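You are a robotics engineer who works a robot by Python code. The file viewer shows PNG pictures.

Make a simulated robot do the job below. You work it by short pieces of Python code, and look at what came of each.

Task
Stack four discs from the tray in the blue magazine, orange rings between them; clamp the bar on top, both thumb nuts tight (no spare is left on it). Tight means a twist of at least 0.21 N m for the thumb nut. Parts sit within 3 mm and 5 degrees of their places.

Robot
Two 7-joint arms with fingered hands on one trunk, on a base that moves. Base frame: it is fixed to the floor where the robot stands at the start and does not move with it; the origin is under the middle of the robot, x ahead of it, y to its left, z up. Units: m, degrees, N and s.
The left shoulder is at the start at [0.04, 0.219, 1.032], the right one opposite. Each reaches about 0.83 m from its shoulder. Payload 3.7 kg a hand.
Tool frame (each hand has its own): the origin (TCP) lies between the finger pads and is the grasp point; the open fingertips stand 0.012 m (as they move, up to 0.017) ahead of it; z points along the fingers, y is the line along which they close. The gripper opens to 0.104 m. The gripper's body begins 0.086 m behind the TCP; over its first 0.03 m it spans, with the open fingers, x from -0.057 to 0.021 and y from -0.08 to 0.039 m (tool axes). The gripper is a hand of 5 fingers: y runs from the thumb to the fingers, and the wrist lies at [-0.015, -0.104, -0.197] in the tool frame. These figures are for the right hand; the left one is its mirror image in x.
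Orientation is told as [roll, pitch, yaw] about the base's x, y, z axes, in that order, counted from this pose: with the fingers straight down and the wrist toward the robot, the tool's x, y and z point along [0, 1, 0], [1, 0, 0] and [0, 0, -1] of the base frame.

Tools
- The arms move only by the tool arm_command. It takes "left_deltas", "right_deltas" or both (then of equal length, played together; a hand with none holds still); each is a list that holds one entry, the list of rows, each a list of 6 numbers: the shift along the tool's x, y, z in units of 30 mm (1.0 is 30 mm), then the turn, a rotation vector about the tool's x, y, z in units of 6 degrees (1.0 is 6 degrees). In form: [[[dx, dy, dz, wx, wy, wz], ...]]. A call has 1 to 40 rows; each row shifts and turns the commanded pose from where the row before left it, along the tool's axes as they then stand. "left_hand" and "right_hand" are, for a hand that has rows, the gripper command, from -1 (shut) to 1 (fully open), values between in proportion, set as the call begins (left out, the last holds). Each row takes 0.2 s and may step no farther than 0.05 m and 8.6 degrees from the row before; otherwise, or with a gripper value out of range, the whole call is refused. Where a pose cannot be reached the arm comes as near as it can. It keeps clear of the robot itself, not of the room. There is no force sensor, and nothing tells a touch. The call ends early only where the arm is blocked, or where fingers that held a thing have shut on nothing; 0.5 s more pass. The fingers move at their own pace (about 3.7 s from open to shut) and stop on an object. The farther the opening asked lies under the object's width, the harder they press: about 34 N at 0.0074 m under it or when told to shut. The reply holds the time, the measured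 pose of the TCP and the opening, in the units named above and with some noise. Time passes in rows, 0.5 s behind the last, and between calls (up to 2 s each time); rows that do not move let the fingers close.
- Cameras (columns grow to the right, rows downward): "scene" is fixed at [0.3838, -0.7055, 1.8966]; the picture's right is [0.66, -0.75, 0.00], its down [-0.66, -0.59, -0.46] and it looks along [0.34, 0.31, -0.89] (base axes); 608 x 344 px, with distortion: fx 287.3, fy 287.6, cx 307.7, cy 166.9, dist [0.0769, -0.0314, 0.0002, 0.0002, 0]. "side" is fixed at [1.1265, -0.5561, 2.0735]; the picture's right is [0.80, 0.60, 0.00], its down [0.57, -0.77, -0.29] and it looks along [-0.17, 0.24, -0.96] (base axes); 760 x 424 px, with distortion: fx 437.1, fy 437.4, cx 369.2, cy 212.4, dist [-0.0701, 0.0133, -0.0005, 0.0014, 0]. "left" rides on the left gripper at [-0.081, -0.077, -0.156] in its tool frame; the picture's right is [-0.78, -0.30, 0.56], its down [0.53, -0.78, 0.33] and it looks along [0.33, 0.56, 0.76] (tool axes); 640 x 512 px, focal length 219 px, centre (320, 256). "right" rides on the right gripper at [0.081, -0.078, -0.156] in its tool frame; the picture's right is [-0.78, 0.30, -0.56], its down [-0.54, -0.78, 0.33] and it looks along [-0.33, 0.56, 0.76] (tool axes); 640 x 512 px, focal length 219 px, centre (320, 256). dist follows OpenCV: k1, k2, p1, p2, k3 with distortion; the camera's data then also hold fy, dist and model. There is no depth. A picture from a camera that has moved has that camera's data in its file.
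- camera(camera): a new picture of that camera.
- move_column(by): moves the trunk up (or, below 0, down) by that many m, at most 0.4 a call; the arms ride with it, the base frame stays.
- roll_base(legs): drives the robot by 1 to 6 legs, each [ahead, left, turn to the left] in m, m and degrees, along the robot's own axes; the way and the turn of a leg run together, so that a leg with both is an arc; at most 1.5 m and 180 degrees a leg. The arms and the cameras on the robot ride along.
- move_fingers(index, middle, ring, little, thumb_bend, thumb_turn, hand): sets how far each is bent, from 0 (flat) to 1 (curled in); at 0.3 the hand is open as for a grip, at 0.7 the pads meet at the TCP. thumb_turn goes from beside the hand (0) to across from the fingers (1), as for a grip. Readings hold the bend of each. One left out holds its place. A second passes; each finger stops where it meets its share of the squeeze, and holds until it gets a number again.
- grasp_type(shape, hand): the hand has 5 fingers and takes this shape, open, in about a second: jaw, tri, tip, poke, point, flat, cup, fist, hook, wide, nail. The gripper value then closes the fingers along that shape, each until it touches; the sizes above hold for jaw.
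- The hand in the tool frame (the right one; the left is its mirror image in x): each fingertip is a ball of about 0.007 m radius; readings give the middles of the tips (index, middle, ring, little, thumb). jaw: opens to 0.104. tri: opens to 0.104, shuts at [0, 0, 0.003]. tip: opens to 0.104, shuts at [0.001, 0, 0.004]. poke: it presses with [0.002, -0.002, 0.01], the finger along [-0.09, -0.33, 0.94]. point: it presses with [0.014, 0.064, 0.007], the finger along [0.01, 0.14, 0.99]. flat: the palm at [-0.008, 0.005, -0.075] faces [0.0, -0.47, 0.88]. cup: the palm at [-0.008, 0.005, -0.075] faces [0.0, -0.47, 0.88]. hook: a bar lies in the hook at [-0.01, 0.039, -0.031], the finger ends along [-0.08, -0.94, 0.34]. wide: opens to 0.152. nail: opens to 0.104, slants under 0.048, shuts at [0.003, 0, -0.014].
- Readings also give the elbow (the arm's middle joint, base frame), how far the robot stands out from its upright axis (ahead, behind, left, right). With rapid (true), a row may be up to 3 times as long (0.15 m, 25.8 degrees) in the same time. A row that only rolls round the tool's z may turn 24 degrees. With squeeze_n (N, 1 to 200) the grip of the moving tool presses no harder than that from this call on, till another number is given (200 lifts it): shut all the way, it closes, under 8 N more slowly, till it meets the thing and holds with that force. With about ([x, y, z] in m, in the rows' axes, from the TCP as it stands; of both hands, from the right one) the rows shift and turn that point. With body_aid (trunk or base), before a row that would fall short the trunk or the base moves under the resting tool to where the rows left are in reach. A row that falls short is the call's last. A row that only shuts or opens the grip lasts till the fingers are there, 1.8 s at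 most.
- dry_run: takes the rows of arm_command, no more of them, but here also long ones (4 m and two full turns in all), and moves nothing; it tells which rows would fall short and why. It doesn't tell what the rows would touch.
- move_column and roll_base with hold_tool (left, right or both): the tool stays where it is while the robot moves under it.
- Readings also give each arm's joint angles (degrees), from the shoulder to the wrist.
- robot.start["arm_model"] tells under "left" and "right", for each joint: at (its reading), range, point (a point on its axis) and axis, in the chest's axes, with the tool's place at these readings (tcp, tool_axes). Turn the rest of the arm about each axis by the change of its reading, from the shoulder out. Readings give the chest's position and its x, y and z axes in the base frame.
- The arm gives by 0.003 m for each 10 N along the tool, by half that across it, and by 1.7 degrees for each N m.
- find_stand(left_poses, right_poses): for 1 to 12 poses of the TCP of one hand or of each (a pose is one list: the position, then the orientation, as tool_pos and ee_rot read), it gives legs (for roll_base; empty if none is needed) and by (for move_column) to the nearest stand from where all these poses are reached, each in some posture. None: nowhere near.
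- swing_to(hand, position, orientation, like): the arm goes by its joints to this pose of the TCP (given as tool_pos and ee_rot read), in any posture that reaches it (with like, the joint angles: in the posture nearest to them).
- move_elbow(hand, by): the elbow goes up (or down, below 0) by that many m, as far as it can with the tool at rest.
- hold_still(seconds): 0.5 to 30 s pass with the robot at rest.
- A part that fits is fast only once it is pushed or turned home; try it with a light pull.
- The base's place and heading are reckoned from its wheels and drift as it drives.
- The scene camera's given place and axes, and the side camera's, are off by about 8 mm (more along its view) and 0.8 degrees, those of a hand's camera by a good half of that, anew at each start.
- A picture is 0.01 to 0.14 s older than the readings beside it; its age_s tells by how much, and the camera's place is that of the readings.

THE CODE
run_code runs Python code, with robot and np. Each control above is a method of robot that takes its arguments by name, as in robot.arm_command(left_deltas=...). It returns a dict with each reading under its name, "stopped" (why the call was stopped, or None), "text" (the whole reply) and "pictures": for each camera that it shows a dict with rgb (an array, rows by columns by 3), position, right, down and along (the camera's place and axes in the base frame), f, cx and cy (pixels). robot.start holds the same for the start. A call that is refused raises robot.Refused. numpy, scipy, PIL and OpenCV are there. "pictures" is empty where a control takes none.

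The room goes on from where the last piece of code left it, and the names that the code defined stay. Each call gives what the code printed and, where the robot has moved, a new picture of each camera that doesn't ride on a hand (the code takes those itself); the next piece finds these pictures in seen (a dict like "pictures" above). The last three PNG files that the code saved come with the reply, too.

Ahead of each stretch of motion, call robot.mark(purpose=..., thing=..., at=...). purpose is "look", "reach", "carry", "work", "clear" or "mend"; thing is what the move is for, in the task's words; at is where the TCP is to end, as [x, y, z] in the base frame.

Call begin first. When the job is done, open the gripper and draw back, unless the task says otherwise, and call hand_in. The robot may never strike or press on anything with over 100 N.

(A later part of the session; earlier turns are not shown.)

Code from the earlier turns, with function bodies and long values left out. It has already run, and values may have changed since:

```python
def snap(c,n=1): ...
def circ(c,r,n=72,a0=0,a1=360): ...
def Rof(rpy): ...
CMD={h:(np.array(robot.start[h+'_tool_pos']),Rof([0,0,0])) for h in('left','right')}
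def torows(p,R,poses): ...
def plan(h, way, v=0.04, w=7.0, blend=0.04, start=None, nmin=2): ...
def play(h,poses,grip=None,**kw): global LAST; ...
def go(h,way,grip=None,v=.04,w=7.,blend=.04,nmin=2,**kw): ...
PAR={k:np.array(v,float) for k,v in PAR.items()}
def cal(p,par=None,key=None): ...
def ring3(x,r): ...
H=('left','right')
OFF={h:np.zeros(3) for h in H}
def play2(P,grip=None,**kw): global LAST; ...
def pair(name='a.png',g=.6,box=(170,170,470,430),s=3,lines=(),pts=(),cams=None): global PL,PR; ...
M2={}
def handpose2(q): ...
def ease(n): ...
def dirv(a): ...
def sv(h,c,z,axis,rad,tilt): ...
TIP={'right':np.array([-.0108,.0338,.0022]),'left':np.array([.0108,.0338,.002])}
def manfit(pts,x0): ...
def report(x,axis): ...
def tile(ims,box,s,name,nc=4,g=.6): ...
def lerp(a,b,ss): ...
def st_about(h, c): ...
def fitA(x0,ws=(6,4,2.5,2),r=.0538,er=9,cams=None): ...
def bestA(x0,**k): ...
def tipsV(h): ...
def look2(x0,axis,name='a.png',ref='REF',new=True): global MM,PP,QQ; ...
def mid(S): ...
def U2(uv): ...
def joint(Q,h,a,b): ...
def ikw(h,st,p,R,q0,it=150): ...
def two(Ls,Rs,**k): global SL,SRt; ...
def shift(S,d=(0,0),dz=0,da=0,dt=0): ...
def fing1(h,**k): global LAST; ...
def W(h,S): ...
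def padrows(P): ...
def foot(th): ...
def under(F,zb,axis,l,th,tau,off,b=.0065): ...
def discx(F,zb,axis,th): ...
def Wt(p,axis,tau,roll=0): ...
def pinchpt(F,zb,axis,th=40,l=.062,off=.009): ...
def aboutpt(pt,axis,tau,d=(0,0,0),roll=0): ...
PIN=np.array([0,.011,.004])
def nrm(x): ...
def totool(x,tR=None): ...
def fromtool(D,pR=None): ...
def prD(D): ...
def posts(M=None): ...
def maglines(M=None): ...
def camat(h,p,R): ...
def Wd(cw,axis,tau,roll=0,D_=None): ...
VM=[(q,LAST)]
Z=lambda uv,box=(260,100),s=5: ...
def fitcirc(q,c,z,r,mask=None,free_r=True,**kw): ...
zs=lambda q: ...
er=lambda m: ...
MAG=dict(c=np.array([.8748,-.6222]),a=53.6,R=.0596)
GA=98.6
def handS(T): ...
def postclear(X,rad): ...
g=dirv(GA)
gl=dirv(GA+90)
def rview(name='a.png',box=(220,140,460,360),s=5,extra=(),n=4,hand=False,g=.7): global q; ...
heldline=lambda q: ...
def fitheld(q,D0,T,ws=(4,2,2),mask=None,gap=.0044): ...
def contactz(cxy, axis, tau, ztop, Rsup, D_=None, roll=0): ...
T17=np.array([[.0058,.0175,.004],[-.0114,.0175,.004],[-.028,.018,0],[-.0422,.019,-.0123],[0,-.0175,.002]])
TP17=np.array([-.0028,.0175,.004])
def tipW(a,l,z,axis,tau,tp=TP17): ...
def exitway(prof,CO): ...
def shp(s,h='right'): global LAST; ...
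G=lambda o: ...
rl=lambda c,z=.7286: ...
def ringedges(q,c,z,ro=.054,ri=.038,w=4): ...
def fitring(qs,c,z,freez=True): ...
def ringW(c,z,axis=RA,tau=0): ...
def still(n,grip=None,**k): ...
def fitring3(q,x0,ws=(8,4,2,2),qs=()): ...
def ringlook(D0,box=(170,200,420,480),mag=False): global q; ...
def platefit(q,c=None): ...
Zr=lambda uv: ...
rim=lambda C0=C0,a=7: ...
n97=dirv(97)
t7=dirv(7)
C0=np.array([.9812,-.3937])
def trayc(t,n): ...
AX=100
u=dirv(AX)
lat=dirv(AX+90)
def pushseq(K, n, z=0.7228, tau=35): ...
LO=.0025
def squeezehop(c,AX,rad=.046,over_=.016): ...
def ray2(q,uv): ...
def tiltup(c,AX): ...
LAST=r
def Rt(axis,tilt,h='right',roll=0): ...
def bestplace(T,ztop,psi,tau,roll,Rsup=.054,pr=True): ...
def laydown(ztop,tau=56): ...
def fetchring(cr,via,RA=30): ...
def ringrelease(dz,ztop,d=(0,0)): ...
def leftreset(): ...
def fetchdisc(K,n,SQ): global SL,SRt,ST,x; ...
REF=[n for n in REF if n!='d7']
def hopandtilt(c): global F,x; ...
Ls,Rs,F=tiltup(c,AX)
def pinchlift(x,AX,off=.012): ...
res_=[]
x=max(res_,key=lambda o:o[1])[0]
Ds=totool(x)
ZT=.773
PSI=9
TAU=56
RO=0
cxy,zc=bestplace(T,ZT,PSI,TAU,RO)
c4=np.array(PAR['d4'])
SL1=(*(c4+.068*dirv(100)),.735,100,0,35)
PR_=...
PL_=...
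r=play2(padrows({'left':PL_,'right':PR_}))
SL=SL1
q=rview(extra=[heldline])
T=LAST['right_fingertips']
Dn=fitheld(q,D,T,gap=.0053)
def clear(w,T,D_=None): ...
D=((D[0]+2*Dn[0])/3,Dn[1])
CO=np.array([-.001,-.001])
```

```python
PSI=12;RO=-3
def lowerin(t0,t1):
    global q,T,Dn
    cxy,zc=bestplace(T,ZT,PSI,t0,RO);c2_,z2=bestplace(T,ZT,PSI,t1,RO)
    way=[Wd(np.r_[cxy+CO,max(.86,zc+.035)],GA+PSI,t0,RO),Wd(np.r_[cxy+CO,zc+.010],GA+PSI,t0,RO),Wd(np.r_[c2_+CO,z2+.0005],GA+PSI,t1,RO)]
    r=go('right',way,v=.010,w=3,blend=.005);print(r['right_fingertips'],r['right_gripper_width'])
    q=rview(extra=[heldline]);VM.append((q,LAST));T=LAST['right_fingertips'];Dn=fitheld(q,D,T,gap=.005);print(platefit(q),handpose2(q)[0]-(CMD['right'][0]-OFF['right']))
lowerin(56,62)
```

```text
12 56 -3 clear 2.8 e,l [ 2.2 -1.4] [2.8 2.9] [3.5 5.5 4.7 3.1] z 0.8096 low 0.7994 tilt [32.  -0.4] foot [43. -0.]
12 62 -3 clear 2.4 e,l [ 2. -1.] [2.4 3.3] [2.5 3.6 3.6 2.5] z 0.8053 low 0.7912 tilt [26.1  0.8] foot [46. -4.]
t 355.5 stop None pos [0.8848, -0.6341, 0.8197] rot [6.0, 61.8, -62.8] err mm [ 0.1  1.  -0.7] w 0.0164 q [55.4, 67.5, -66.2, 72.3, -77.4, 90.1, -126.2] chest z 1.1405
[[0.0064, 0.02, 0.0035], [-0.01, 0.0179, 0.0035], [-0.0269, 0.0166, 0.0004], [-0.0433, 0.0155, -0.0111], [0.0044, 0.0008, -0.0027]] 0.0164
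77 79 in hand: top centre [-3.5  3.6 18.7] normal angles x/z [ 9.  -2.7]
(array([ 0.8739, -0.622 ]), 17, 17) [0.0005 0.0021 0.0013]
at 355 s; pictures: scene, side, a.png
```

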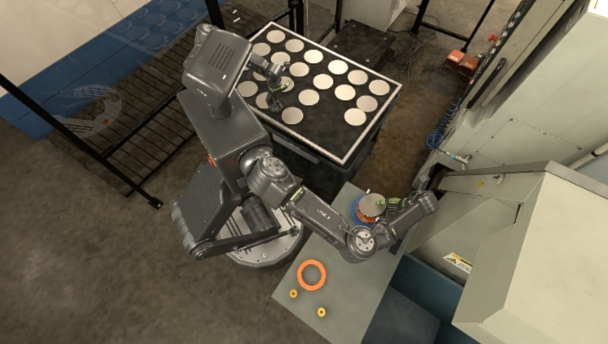

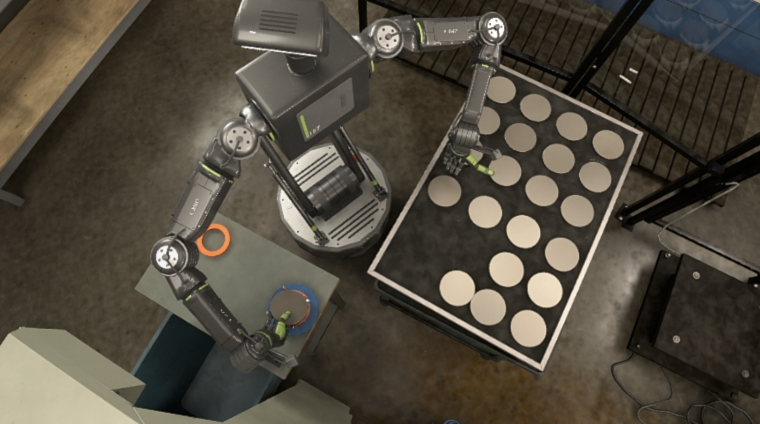

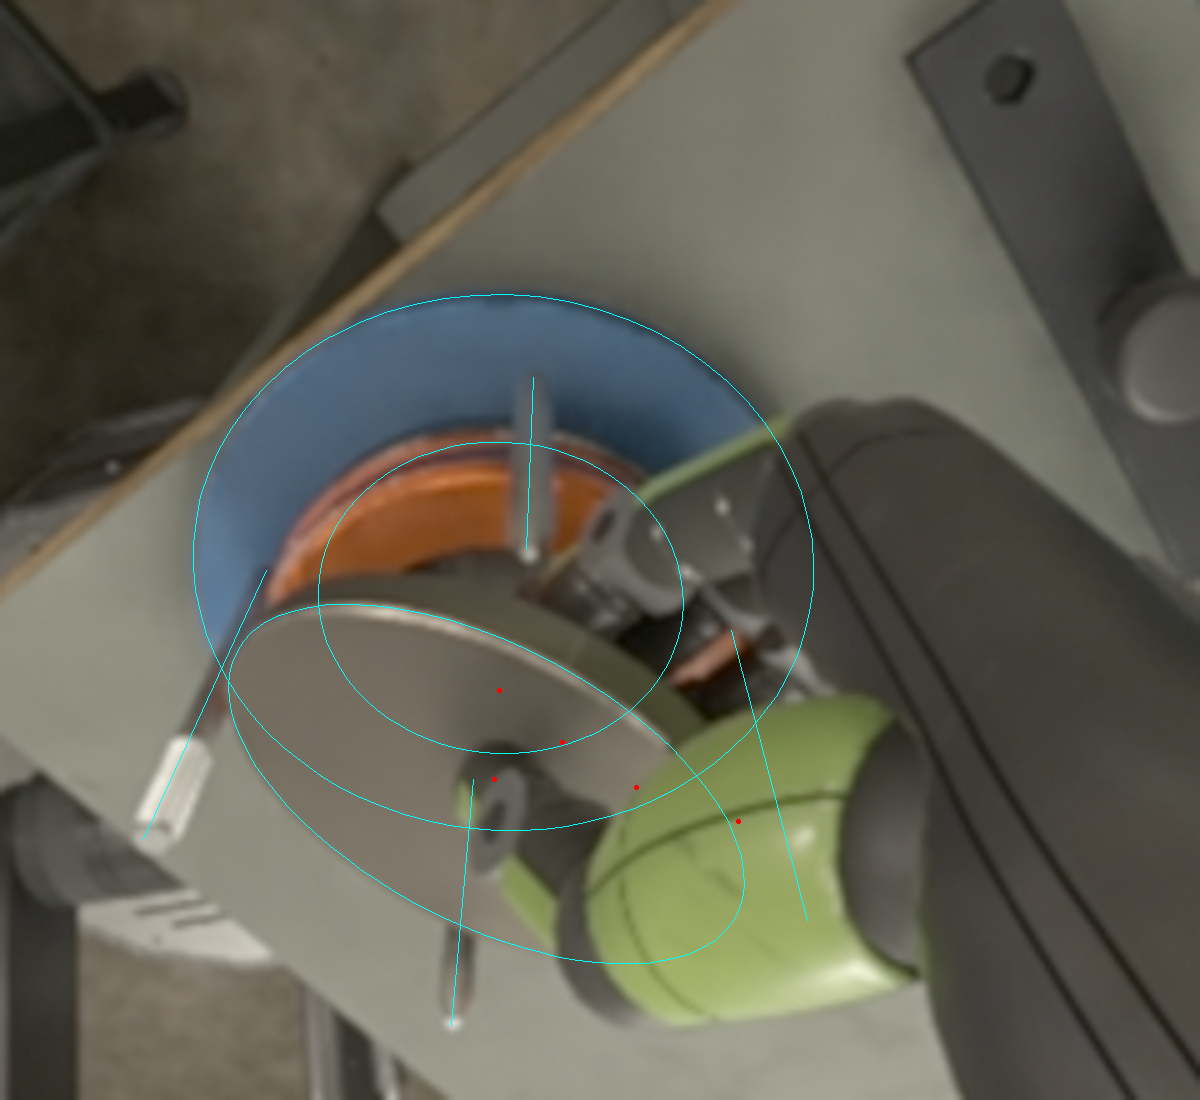

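```python
def laydown(ztop,tau,first=((.023,.0185,57,10),)):
    way=exitway([(a,ztop+z,t,p) for a,z,t,p in list(first)+[(.036,.0135,47,8),(.048,.009,38,6),(.055,.0078,35,6),(.060,.0058,35,6),(.066,.005,35,6),(.078,.012,35,6)]],CO)
    w0=aboutpt(PIN,GA+PSI,tau,np.r_[.0005*g,-.002],RO*.6)
    P0=plan('right',[w0],nmin=4);P1=plan('right',way,v=.0055,w=3,blend=.006,start=P0[-1])
    robot.mark(purpose='clear',thing='disc',at=list(way[-1][:3]))
    r=play('right',P0+P1,grip=-.5,squeeze_n=200);print(r['right_fingertips'],r['right_gripper_width'])
    q=rview(box=(160,170,420,420),extra=[circ([*MAG['c'],ztop+.0098],.054,73,0,359.9)],n=6);VM.append((q,LAST))
    a=platefit(q);b=fitcirc(q,MAG['c'],ztop+.0098,.054,M2['right'],sign=-1,chan=[0,1,0]);print(a,b,(b[0]-a[0])*1e3)
p,R=CMD['right'];t0=p-OFF['right']+R@TP17;print(-(t0[:2]-MAG['c'])@g,(t0[:2]-MAG['c'])@gl,t0[2])
TP17[1]=.020;T17[:4,1]+=.0025;T17[4,1]=-.02
laydown(ZT,62)
```

```text
0.01887442638731877 -0.006537122026067028 0.8029477936734053
   0.023 0.7915 57 -0.01 [5.3 4.8] 0.7829
   0.036 0.7865 47 -0.0105 [8.9 8.9] 0.7798
   0.048 0.782 38 -0.009 [14.2 14.3] 0.7753
   0.055 0.7808 35 -0.0085 [19.5 17.1] 0.7741
   0.06 0.7788 35 -0.0085 [24.  19.6] 0.7721
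   0.066 0.778 35 -0.0085 [28.3 22.1] 0.7713
   0.078 0.785 35 -0.0085 [36.8 22.6] 0.7783
t 360.6 stop None pos [0.8939, -0.6835, 0.8008] rot [-0.1, 35.2, -75.5] err mm [0.4 1.5 1.1] w 0.0269 q [58.9, 74.5, -72.9, 87.8, -99.3, 76.2, -105.5] chest z 1.141
[[0.0059, 0.0206, 0.0039], [-0.0104, 0.0204, 0.0032], [-0.0266, 0.0216, 0.0003], [-0.0428, 0.0226, -0.0119], [-0.0001, -0.0217, 0.0029]] 0.0269
(array([ 0.8739, -0.6218]), 25, 26) (array([ 0.8733, -0.6214]), np.float64(0.05440665245233792), 96, 98) [-0.595   0.4582]
at 361 s; pictures: scene, side, a.png
```

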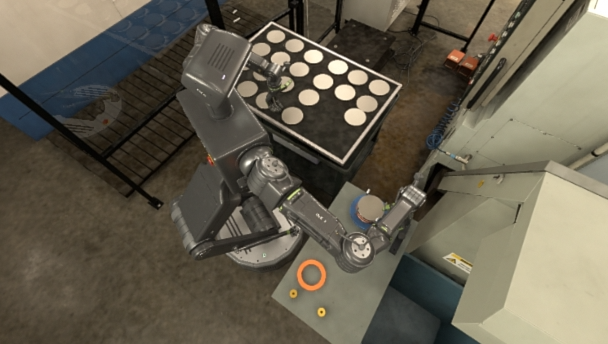

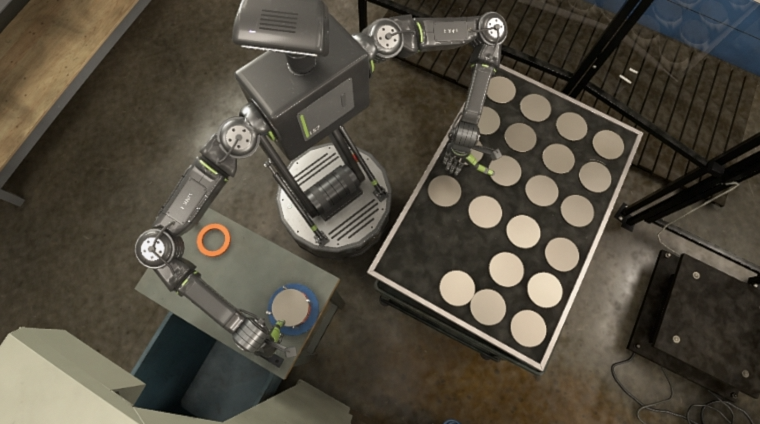

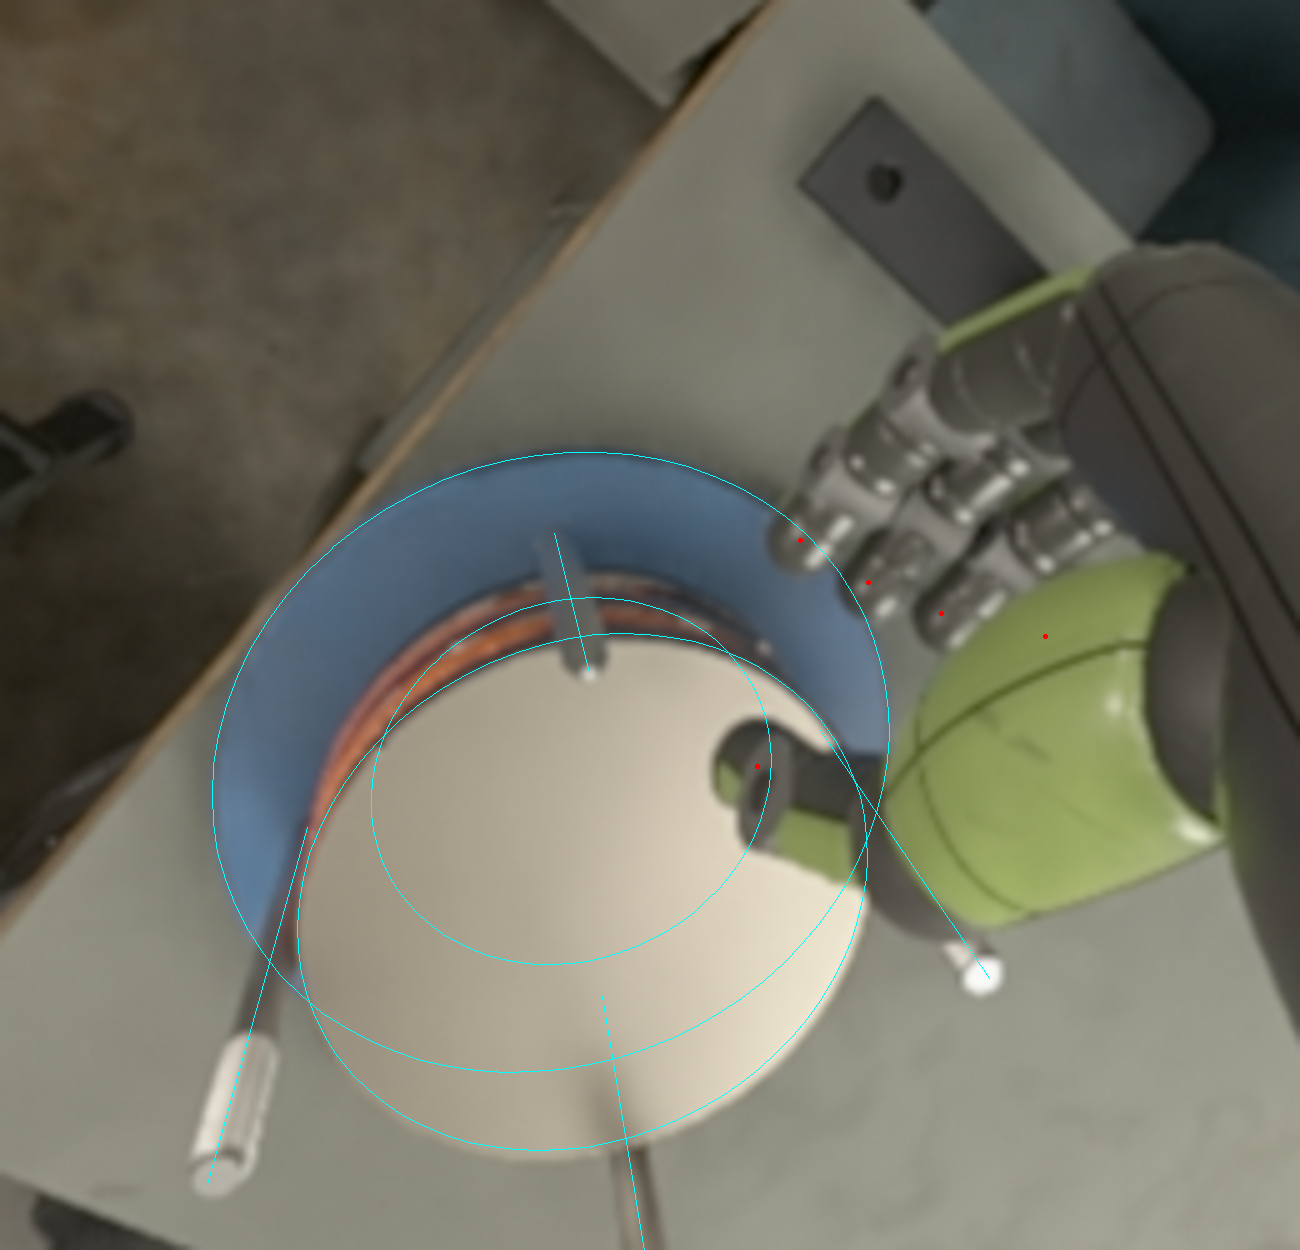

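```python
NX=np.array([.0025,0,0]);cr=np.array([.5304,-.6116])
P=plan('right',[Wt([.897,-.715,.83],103,32),Wt([.87,-.725,.85],92,24),Wt([.81,-.72,.86],77,17),Wt([.55,-.66,.815],25,3),ringW(cr,.76,15),ringW(cr,.7122,15)],v=.04)
d=robot.dry_run(right_deltas=[torows(*CMD['right'],P)]);print(d['text'])
```

```text
every row is in reach
right fingertips at the last pose, as now bent (base frame): [[0.468, -0.632, 0.709], [0.464, -0.615, 0.71], [0.459, -0.6, 0.713], [0.454, -0.585, 0.725], [0.507, -0.615, 0.71]]
at 361 s; pictures: scene, side
```

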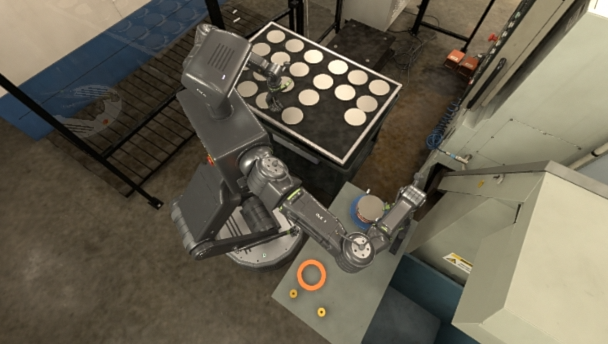

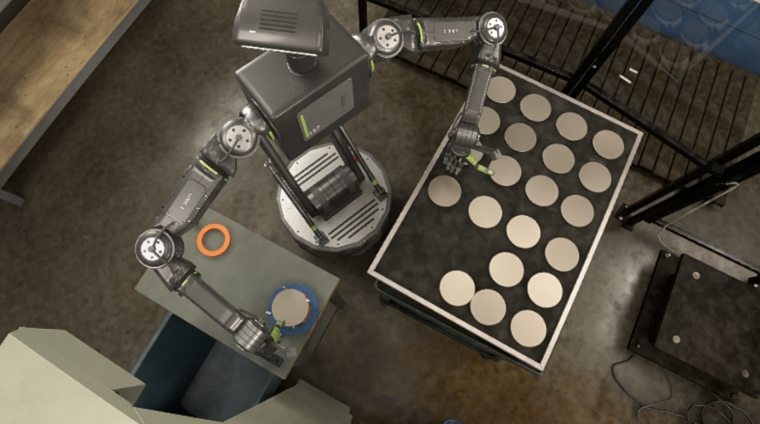

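```python
def fetchring(cr,via,RA=30):
    global qtab
    robot.mark(purpose='reach',thing='orange ring',at=list(ringW(cr,.7118,RA)[:3]))
    r=go('right',[Wt([.895,-.715,.825],102,31),Wt([.87,-.725,.85],92,24),Wt([.81,-.72,.86],77,17)],v=.04,blend=.04)
    r=shp('nail')
    P0=plan('right',[Wt(via,RA+10,3),ringW(cr,.76,RA),ringW(cr,.722,RA)],v=.030,w=6,blend=.04,nmin=15)[:-1]
    P=P0+[(w[:3],Rof(w[3:])) for w in (ringW(cr,z,RA) for z in(.7185,.7138,.7118))];print([round(p[2],4) for p,R in P[-7:]])
    r=play('right',P,grip=G(.028));print(r['right_fingertips'],r['right_gripper_width'])
    qtab=cal(snap('right',4));a=fitring([qtab],cr,.7283,False);print(a);assert np.linalg.norm(a[0][:2]-cr)<.003
    r=still(1,-1,squeeze_n=5);print(r['right_fingertips'])
    robot.mark(purpose='carry',thing='orange ring',at=list(ringW(MAG['c'],.78)[:3]))
    r=go('right',[ringW(cr,.735,RA),ringW(cr+[.003,0],.76,RA,6)],v=.008,w=3,blend=.005);print(r['right_fingertips'])
    return ringlook((np.array([.002,-.047,-.001]),np.array([.06,-.22,-.974])))
xr,Dr=fetchring(cr,[.55,-.66,.815],15);qtab2=q
```

```text
t 363.1 stop None pos [0.8105, -0.7205, 0.8607] rot [-0.1, 17.2, -103.1] err mm [ 0.  -0.2  0.7] w 0.0269 q [59.1, 91.9, -71.6, 111.7, -112.5, 85.1, -68.3] chest z 1.1408
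364.0 None [[0.0013, 0.0545, 0.0032], [-0.009, -0.0036, -0.0439], [-0.025, -0.0085, -0.051], [-0.0353, -0.0083, -0.0571], [0.0001, -0.0588, 0.0023]] 0.0951
[np.float64(0.7832), np.float64(0.7635), np.float64(0.7416), np.float64(0.7269), np.float64(0.7185), np.float64(0.7138), np.float64(0.7118)]
t 368.2 stop None pos [0.4847, -0.6202, 0.7145] rot [0.1, 0.0, -165.0] err mm [-1.1  1.2  2.7] w 0.0275 q [42.7, 101.0, -117.5, 127.1, -131.2, 66.8, 16.6] chest z 1.1418
[[0.0028, 0.0203, -0.0143], [-0.0089, -0.0036, -0.0476], [-0.0252, -0.0071, -0.0545], [-0.0369, -0.0084, -0.0623], [0.0021, -0.0216, -0.0146]] 0.0275
(array([ 0.5275, -0.6119,  0.7283,  0.054 ,  0.0379]), 238, 243)
t 369.8 stop None pos [0.4848, -0.6203, 0.7145] rot [0.1, 0.0, -165.0] err mm [-1.   1.1  2.7] w 0.0112 q [42.7, 101.0, -117.5, 127.1, -131.2, 66.8, 16.5] chest z 1.1417
[[0.0031, 0.0122, -0.0141], [-0.0081, -0.0038, -0.0521], [-0.0252, -0.0066, -0.0595], [-0.0366, -0.0076, -0.0654], [0.003, -0.014, -0.0147]]
t 372.1 stop None pos [0.4878, -0.6199, 0.7611] rot [0.0, 6.2, -165.0] err mm [-1.   1.5  1.1] w 0.0108 q [44.2, 115.8, -114.1, 134.8, -130.2, 63.4, 6.7] chest z 1.1409
[[0.0031, 0.0122, -0.0141], [-0.0082, -0.0029, -0.0579], [-0.0253, -0.0054, -0.0634], [-0.0371, -0.0056, -0.0694], [0.003, -0.014, -0.0147]]
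ring [ 0.5341 -0.615   0.7789  1.4542 -3.9864] 157 193
in hand [  6.9 -47.4 -13.1] [ 0.4 -2.1]
at 372 s; pictures: scene, side, a.png
```

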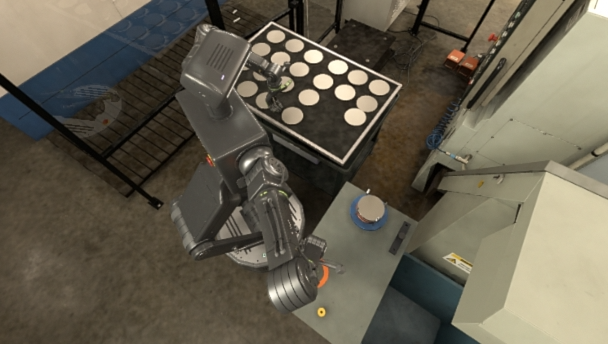

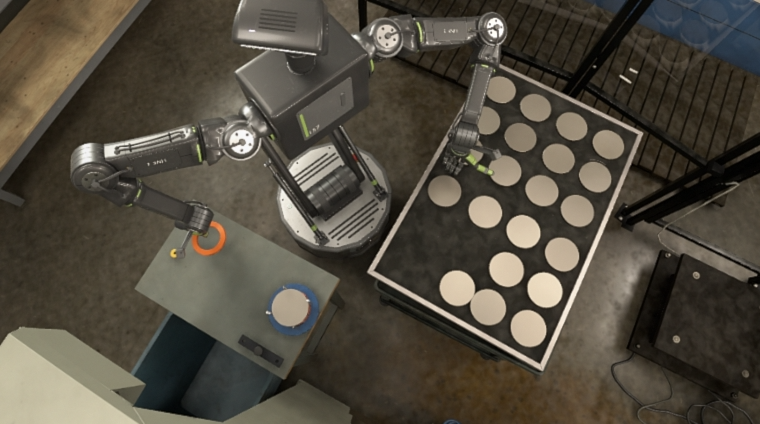

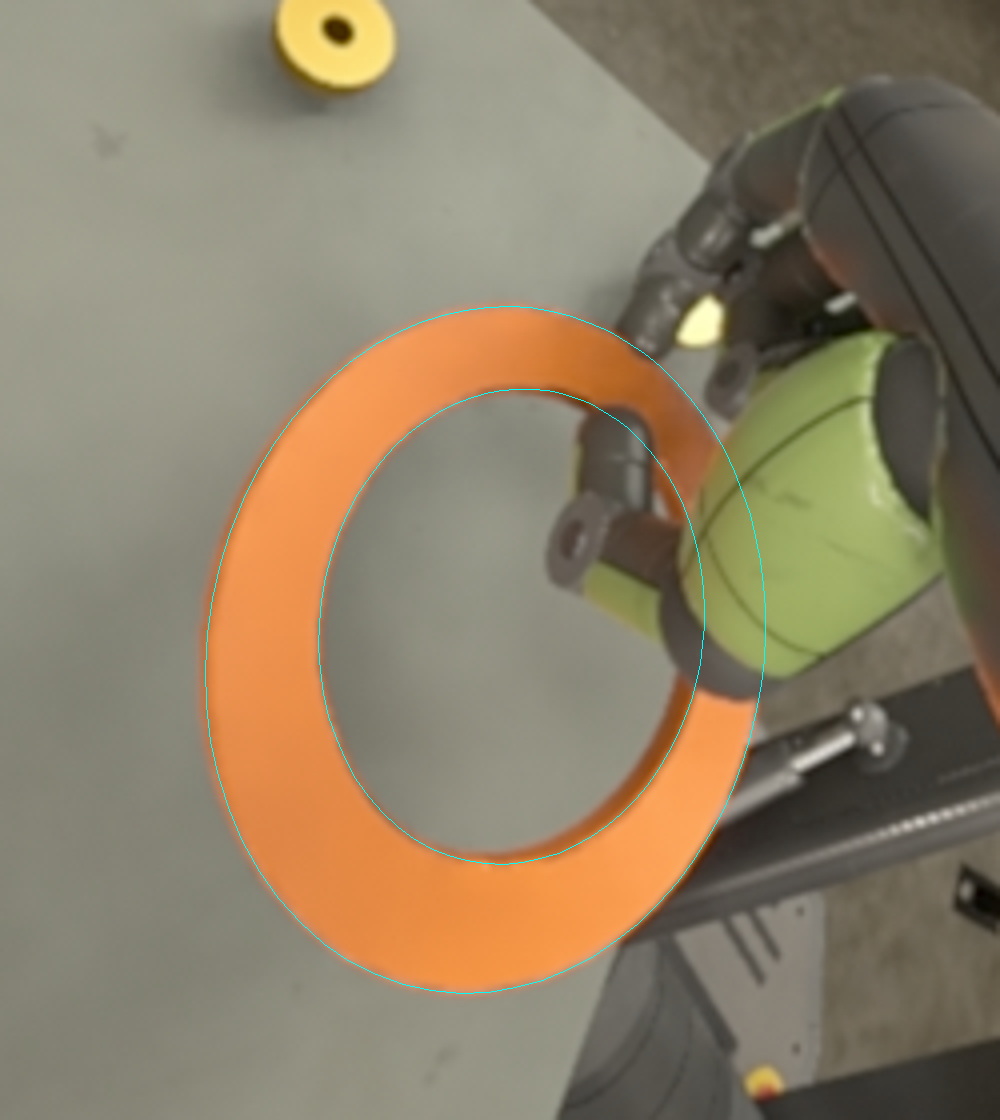

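```python
cm=np.array([.8728,-.6226]);RAM=24
r=go('right',[Wd([.62,-.63,.83],18,3,0,Dr),Wd([.78,-.63,.858],22,2,0,Dr),Wd(np.r_[cm,.850],RAM,2,0,Dr)],v=.035,blend=.05);print(r['right_fingertips'])
xr,Dr=ringlook(Dr,mag=True);VM.append((q,LAST));pf=platefit(q);he=handpose2(q)[0]-(CMD['right'][0]-OFF['right']);print(pf,he)
cm=(pf[0]-he[:2]+cm)/2;print(cm);assert np.linalg.norm(xr[3:])<8 and np.linalg.norm(cm-[.8728,-.6226])<.0015
r=go('right',[Wd(np.r_[cm,.843],RAM,2,0,Dr),Wd(np.r_[cm,.7912],RAM,2,0,Dr)],v=.008,blend=.004);print(r['right_fingertips'])
xr,Dr=ringlook(Dr,mag=True);VM.append((q,LAST));print(platefit(q),handpose2(q)[0]-(CMD['right'][0]-OFF['right']))
```

```text
t 375.2 stop None pos [0.8289, -0.6347, 0.8362] rot [0.0, 2.1, -155.8] err mm [1.2 0.9 1. ] w 0.0097 q [67.7, 67.9, -81.9, 106.8, -101.4, 115.2, 0.8] chest z 1.1423
[[0.003, 0.012, -0.0127], [-0.0082, -0.0029, -0.0579], [-0.0253, -0.0054, -0.0634], [-0.0371, -0.0056, -0.0694], [0.0036, -0.0145, -0.0149]]
ring [ 0.875  -0.6215  0.851  -0.4396  0.5671] 128 180
in hand [  5.8 -47.8 -13.2] [-0.1 -2.9]
(array([ 0.8751, -0.6223]), 64, 64) [ 0.0024 -0.0002  0.0008]
[ 0.8728 -0.6223]
t 378.3 stop None pos [0.8285, -0.6346, 0.7775] rot [0.1, 2.1, -155.8] err mm [0.8 2.  1.2] w 0.0097 q [65.0, 65.1, -88.8, 101.9, -105.1, 106.1, 0.6] chest z 1.1426
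[[0.003, 0.012, -0.0127], [-0.0082, -0.0029, -0.0579], [-0.0253, -0.0054, -0.0634], [-0.0371, -0.0056, -0.0694], [0.0036, -0.0145, -0.0149]]
ring [ 0.8736 -0.6225  0.7905  0.6733  0.2785] 153 186
in hand [  5.9 -47.8 -12.1] [ 0.9 -2.2]
(array([ 0.8738, -0.6226]), 62, 62) [ 0.0009 -0.0003  0.0003]
at 378 s; pictures: scene, side, a.png
```

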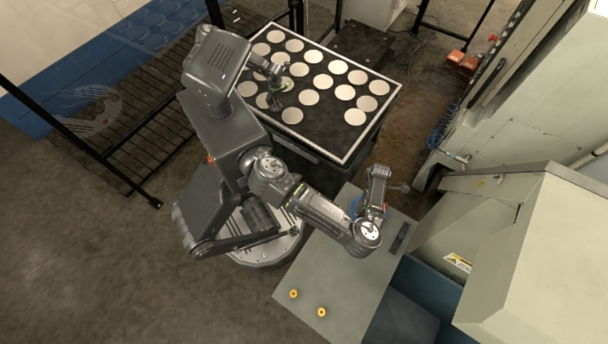

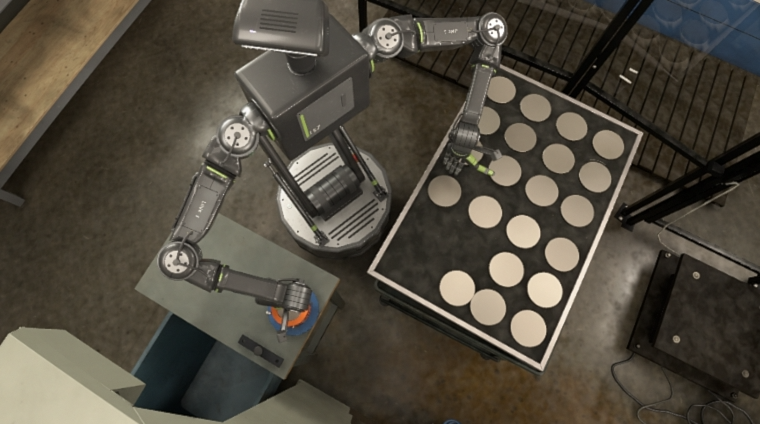

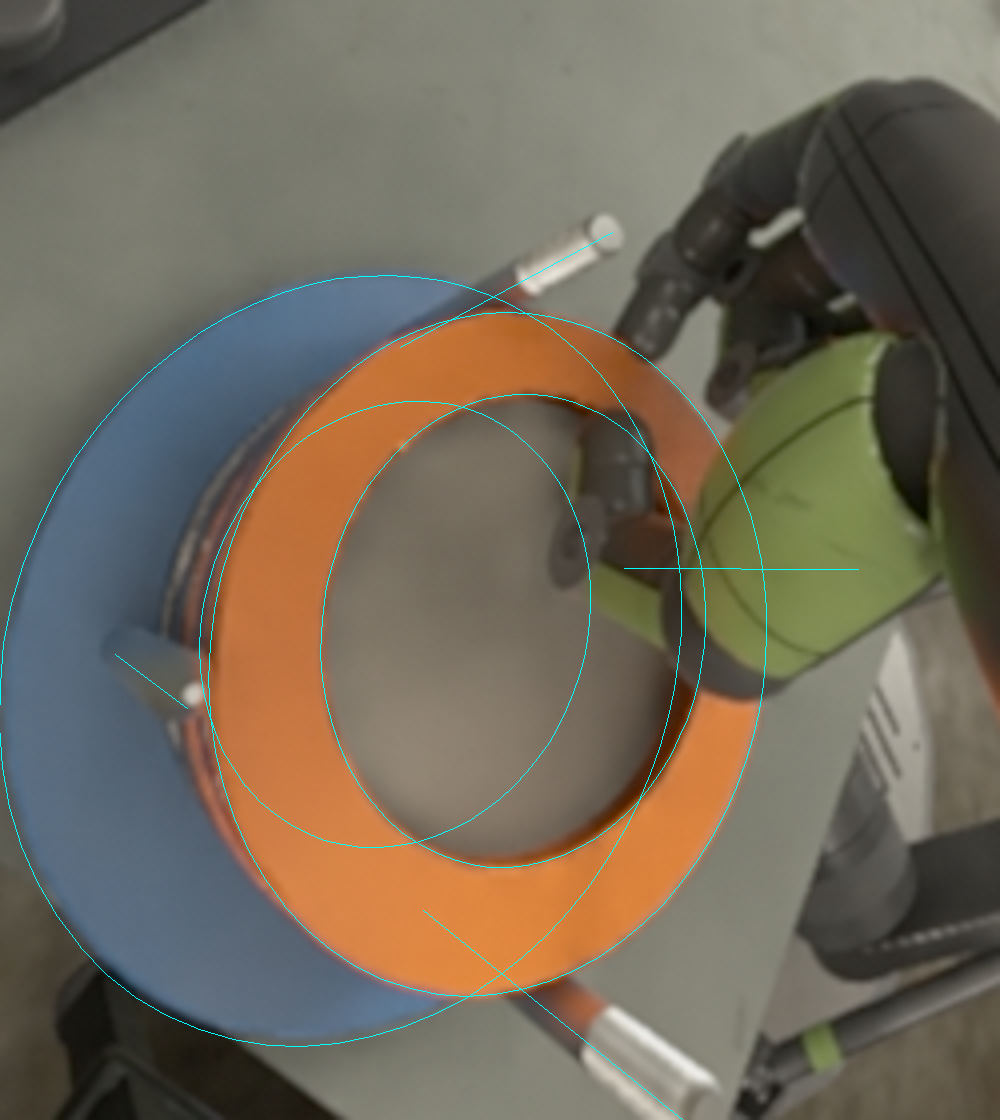

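```python
ringrelease(0,.791)
import shutil;shutil.copy('a.png','b.png')
REF=[n for n in REF if n!='d4']
SQ=trayc(.098,.105)
K=[(*trayc(t*1e-3,n*1e-3),b,a) for t,n,b,a in[(88.8,357.3,99,99),(93,230,99,99),(98,104,100,100)]]
fetchdisc(K,20,SQ)
```

```text
t 380.8 stop None pos [0.8285, -0.6366, 0.8498] rot [0.1, 12.8, -155.8] err mm [ 0.8 -0.   1.8] w 0.0278 q [70.0, 76.2, -81.9, 113.0, -99.7, 105.5, -1.5] chest z 1.1426
[[0.0029, 0.0217, -0.0123], [-0.008, -0.0041, -0.0471], [-0.0254, -0.0067, -0.0552], [-0.0365, -0.0076, -0.0623], [0.0014, -0.0212, -0.0141]]
(array([ 0.876 , -0.6217]), 69, 69) (array([ 0.8746, -0.6209,  0.791 ,  0.054 ,  0.0378]), 251, 263)
381.7 None [[0.006, 0.0567, 0.0027], [-0.0111, 0.0563, 0.0038], [-0.027, 0.0523, 0.0018], [-0.0442, 0.0465, -0.0143], [0.0011, -0.0574, 0.0022]] 0.0973
t 387.1 stop None chest z 1.1409 base [0.6041, -0.1509, -14.6]
  left [ 1.0614 -0.2302  0.7397] [0.3, 34.1, 100.3] err [ 0.3  3.8 -1. ] q [  64.   21.  -88.   88. -113.   85.    3.] tips [-0.0076  0.0223  0.0036] [0.0103 0.0241 0.0036] w [ 1.0659 -0.2127  0.7242  1.048  -0.2144  0.7233]
  right [ 1.079  -0.3329  0.7479] [-0.1, 34.6, -80.2] err [ 0.7 -0.9  1. ] q [  68.   21.  -88.   75. -111.   81.  -58.] tips [0.0066 0.0242 0.0035] [-0.0115  0.0241  0.0044] w [ 1.0885 -0.3494  0.7313  1.0706 -0.352   0.7306]
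  give left [ 1.1 -2.  -2.1] [ 0.33 -0.27  0.29] bend [0.58, 0.57, 0.57]
  give right [-0.2 -1.1  2. ] [-0.04 -0.06 -0.37] bend [0.57, 0.57, 0.57]
[[-0.0076, 0.0223, 0.0036], [0.0103, 0.0241, 0.0036], [0.0279, 0.0254, 0.0001], [0.0426, 0.0277, -0.0133], [-0.1046, -0.0167, -0.0759]] [[0.0066, 0.0242, 0.0035], [-0.0115, 0.0241, 0.0044], [-0.0274, 0.0249, -0.0003], [-0.0419, 0.026, -0.0122], [0.0005, -0.025, 0.0032]]
disc (array([ 1.0689, -0.2756,  0.7256,  0.2001,  2.2496]), 191, 215)
tilt along/lat [-0.6  2.2]
  left tip z [0.7242 0.7233 0.7256 0.7354 0.8115] r [ 60.5  62.   69.7  84.8 126.1] lat [  -8.7    9.2   26.8   41.9 -102.7] z rel top [-1.6 -3.3 -1.7  7.5 89.2]
  right tip z [0.7313 0.7307 0.7341 0.7433 0.7596] r [75.6 75.3 82.3 94.9 34.6] lat [-7.6 10.5 26.5 41.3 -0.5] z rel top [ 6.8  5.4  8.3 17.  34.4]
0.1014862870165805 0.10652691588087355
L (array([ 1.0668, -0.2764]), np.float64(0.05416401371709683), 75, 75)
R (array([ 1.0679, -0.2753]), np.float64(0.054883548888560015), 84, 87)
side (array([ 1.0664, -0.2754]), np.float64(0.05444686952159775), 80, 115)
plate (array([ 0.8736, -0.621 ]), np.float64(0.07830767212731515), 74, 117)
at 387 s; pictures: scene, side, b.png, a.png
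```

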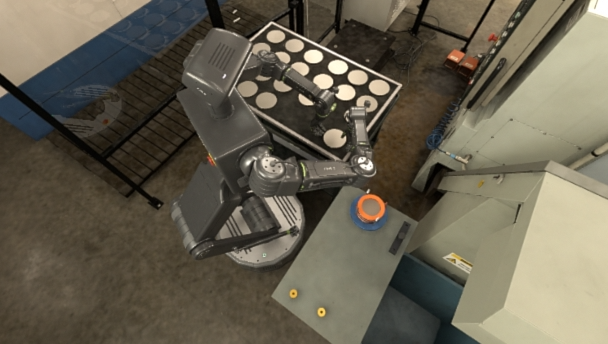

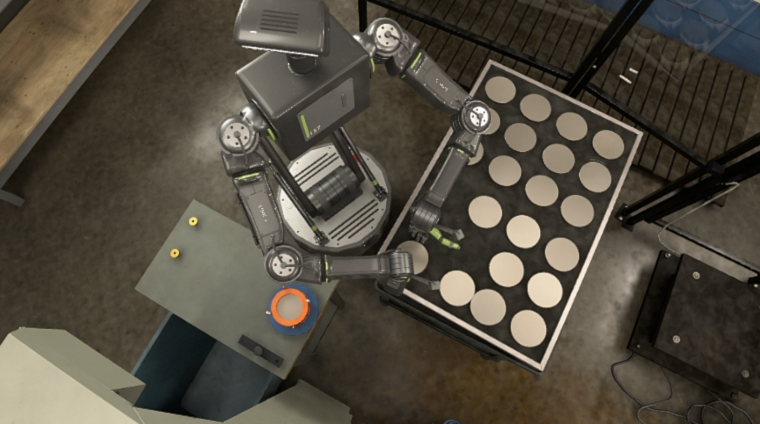

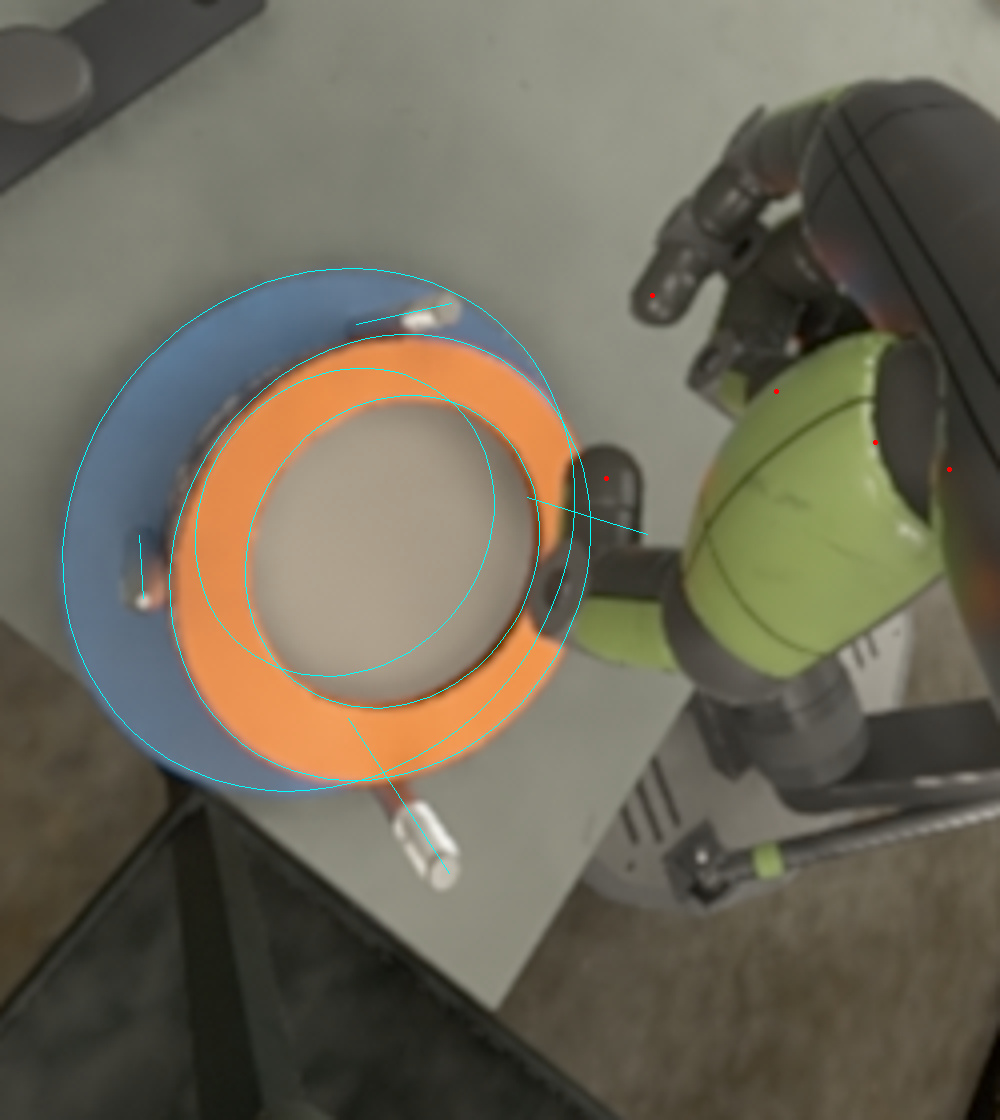

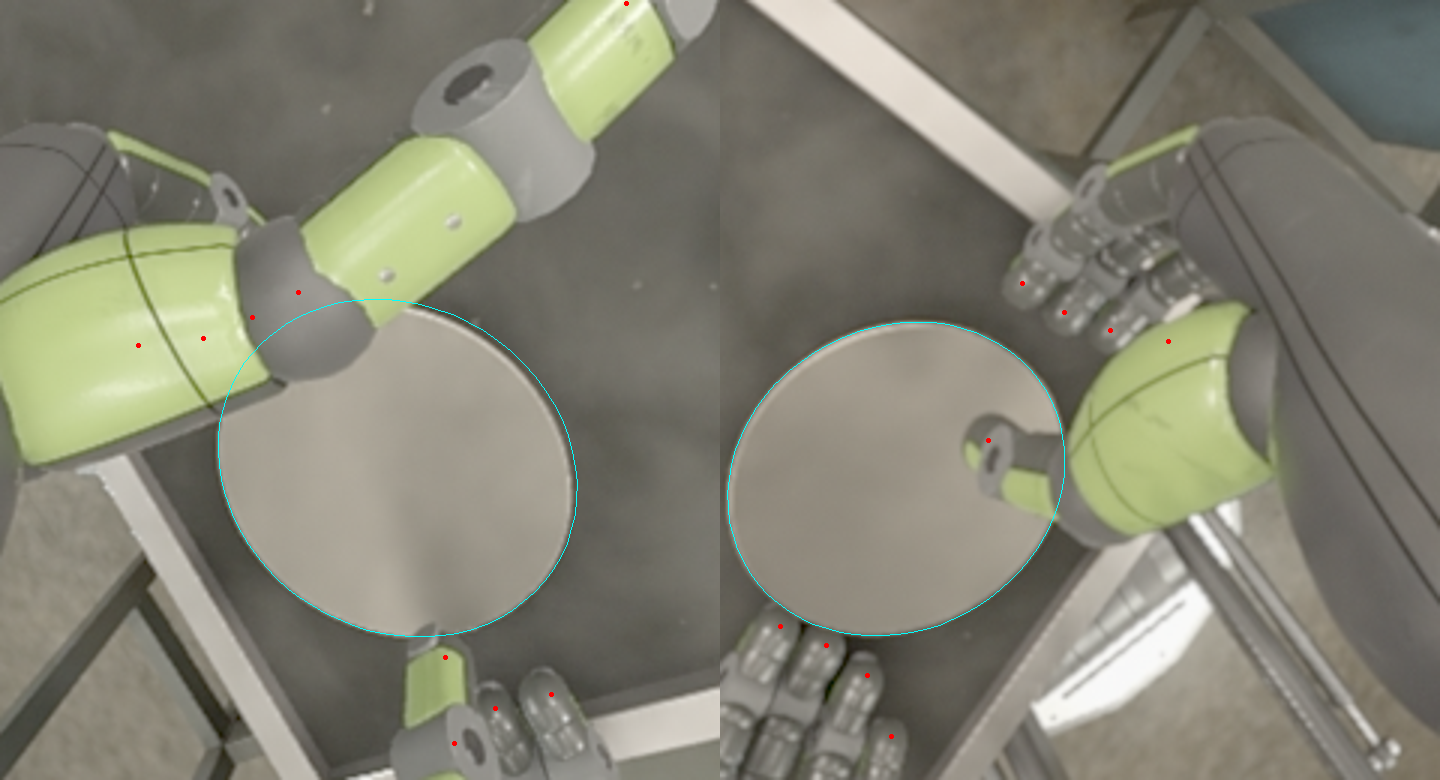

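```python
c=np.array([1.067,-.2757])
Ls,Rs,c2=squeezehop(c,AX)
Ls=[(*(c+(.066-LO)*u),.726,AX,0,34)]+Ls;Rs=[(*(c-.068*u),.7268,AX,0,34)]+Rs
robot.mark(purpose='work',thing='disc',at=list(W('right',Rs[-1])[:3]))
r=two(Ls,Rs);print(LAST['left_fingertips'],LAST['right_fingertips'])
x=look2(discx(c2+.051*u,.7145,AX,5.6),AX,ref=None);n=(x[:2]-C0)@n97;print('n',n)
assert .028<n<.042 and 3<x[3:]@lat<8 and np.abs(np.array(LAST['right_fingertips'])[:3,1]-.024).max()<.008
c=x[:2].copy()
Rs=[(*(c-r_*u-o*lat),z,AX,0,35) for r_,z,o in[(.067,.7275,.001),(.069,.722,.003),(.068,.716,.005),(.065,.7135,.006)]]
r=two(lerp(SL,(*(c+(.0595-LO)*u),.7238,AX,0,38),ease(4)),Rs,grip={'right':-.27});print(LAST['left_fingertips'],LAST['right_fingertips'])
assert np.abs(np.array(LAST['right_fingertips'])[:3,1]-.026).max()<.003
if np.abs(np.array(LAST['left_fingertips'])[:2,1]-.025).max()>.003:leftreset()
x=look2(x,AX,ref=None);TIP['right']=np.array([-.0025,.026,.0042])
Ls,Rs,F=tiltup((c+x[:2])/2,AX);Rs=[shift(s,-lat*.002) for s in Rs][2:];Ls=[shift(s,dz=.0006) for s in Ls[2:]]
robot.mark(purpose='work',thing='disc',at=list(W('right',Rs[-1])[:3]))
r=two(Ls,Rs);print(LAST['left_fingertips'],LAST['right_fingertips'])
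x=look2(discx(F,.7145,AX,24),AX,ref=None);print(discx(F,.7145,AX,24))
```

```text
time: 391.5
left_tool_pos: [1.0773, -0.2756, 0.7414]
left_ee_rot: [0.3, 29.9, 101.1]
left_gripper_width: 0.1131
left_shape: fingers
left_bend: [0.59, 0.52, 0.6, 0.56, 0.36, 0.1]
left_fingertips: [[-0.011, 0.02, 0.0035], [0.0093, 0.0286, 0.0057], [0.0271, 0.0192, -0.0001], [0.0426, 0.0277, -0.0133], [-0.1046, -0.0167, -0.0759]]
left_joint angles: [66.9, 9.2, -88.5, 72.6, -111.0, 88.3, -0.1]
left_elbow: [0.9845, 0.0086, 1.0164]
right_tool_pos: [1.0871, -0.3663, 0.7533]
right_ee_rot: [-0.2, 35.1, -79.9]
right_gripper_width: 0.0331
right_shape: jaw
right_bend: [0.57, 0.57, 0.57, 0.57, 0.57, 1.0]
right_fingertips: [[0.0066, 0.0242, 0.0035], [-0.0115, 0.0241, 0.0044], [-0.0274, 0.0249, -0.0003], [-0.0419, 0.026, -0.0122], [0.0005, -0.025, 0.0032]]
right_joint angles: [69.0, 23.8, -86.8, 73.0, -108.8, 80.2, -63.9]
right_elbow: [0.8299, -0.5475, 1.0365]
left joints allow a turn about the tool's z of: [90.0, -180.0]
right joints allow a turn about the tool's z of: [50.0, -80.0]
trunk travel left (down, up): [-0.379, 0.092]
robot x, y, heading: [0.6076, -0.1526, -14.4]
stands out: [0.589, 0.356, 0.315, 0.397]
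chest position: [0.6066, -0.1527, 1.1416]
chest axes: [[0.969, -0.247, -0.0027], [0.247, 0.969, -0.0005], [0.0027, -0.0002, 1.0]]
stopped in row 15 (left hand): the arm was blocked; the commanded pose is now the measured one
[[-0.011, 0.02, 0.0035], [0.0093, 0.0286, 0.0057], [0.0271, 0.0192, -0.0001], [0.0426, 0.0277, -0.0133], [-0.1046, -0.0167, -0.0759]] [[0.0066, 0.0242, 0.0035], [-0.0115, 0.0241, 0.0044], [-0.0274, 0.0249, -0.0003], [-0.0419, 0.026, -0.0122], [0.0005, -0.025, 0.0032]]
disc (array([  1.0805,  -0.3441,   0.7156, -19.1001,  16.5989]), 22, 42)
tilt along/lat [15.9 19.7]
  left tip z [0.7284 0.7223 0.7321 0.7393 0.8151] r [74.6 82.7 80.  98.2 88.5] lat [-10.    7.5  27.2  45.  -69.2] z rel top [ 39.8  29.1  30.6  35.7 151.8]
  right tip z [0.7363 0.7357 0.7391 0.7482 0.7648] r [45.1 45.3 55.1 72.1 19.3] lat [-3.7 13.1 29.1 45.4 13.5] z rel top [10.9  4.4  1.3  2.6 45.4]
n 0.03715725415992275
Traceback (most recent call last):
  File "code216", line 8, in <module>
    assert .028<n<.042 and 3<x[3:]@lat<8 and np.abs(np.array(LAST['right_fingertips'])[:3,1]-.024).max()<.008
           ^^^^^^^^^^^^^^^^^^^^^^^^^^^^^^^^^^^^^^^^^^^^^^^^^^^^^^^^^^^^^^^^^^^^^^^^^^^^^^^^^^^^^^^^^^^^^^^^^^
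AssertionError
at 391 s; pictures: scene, side, a.png
```

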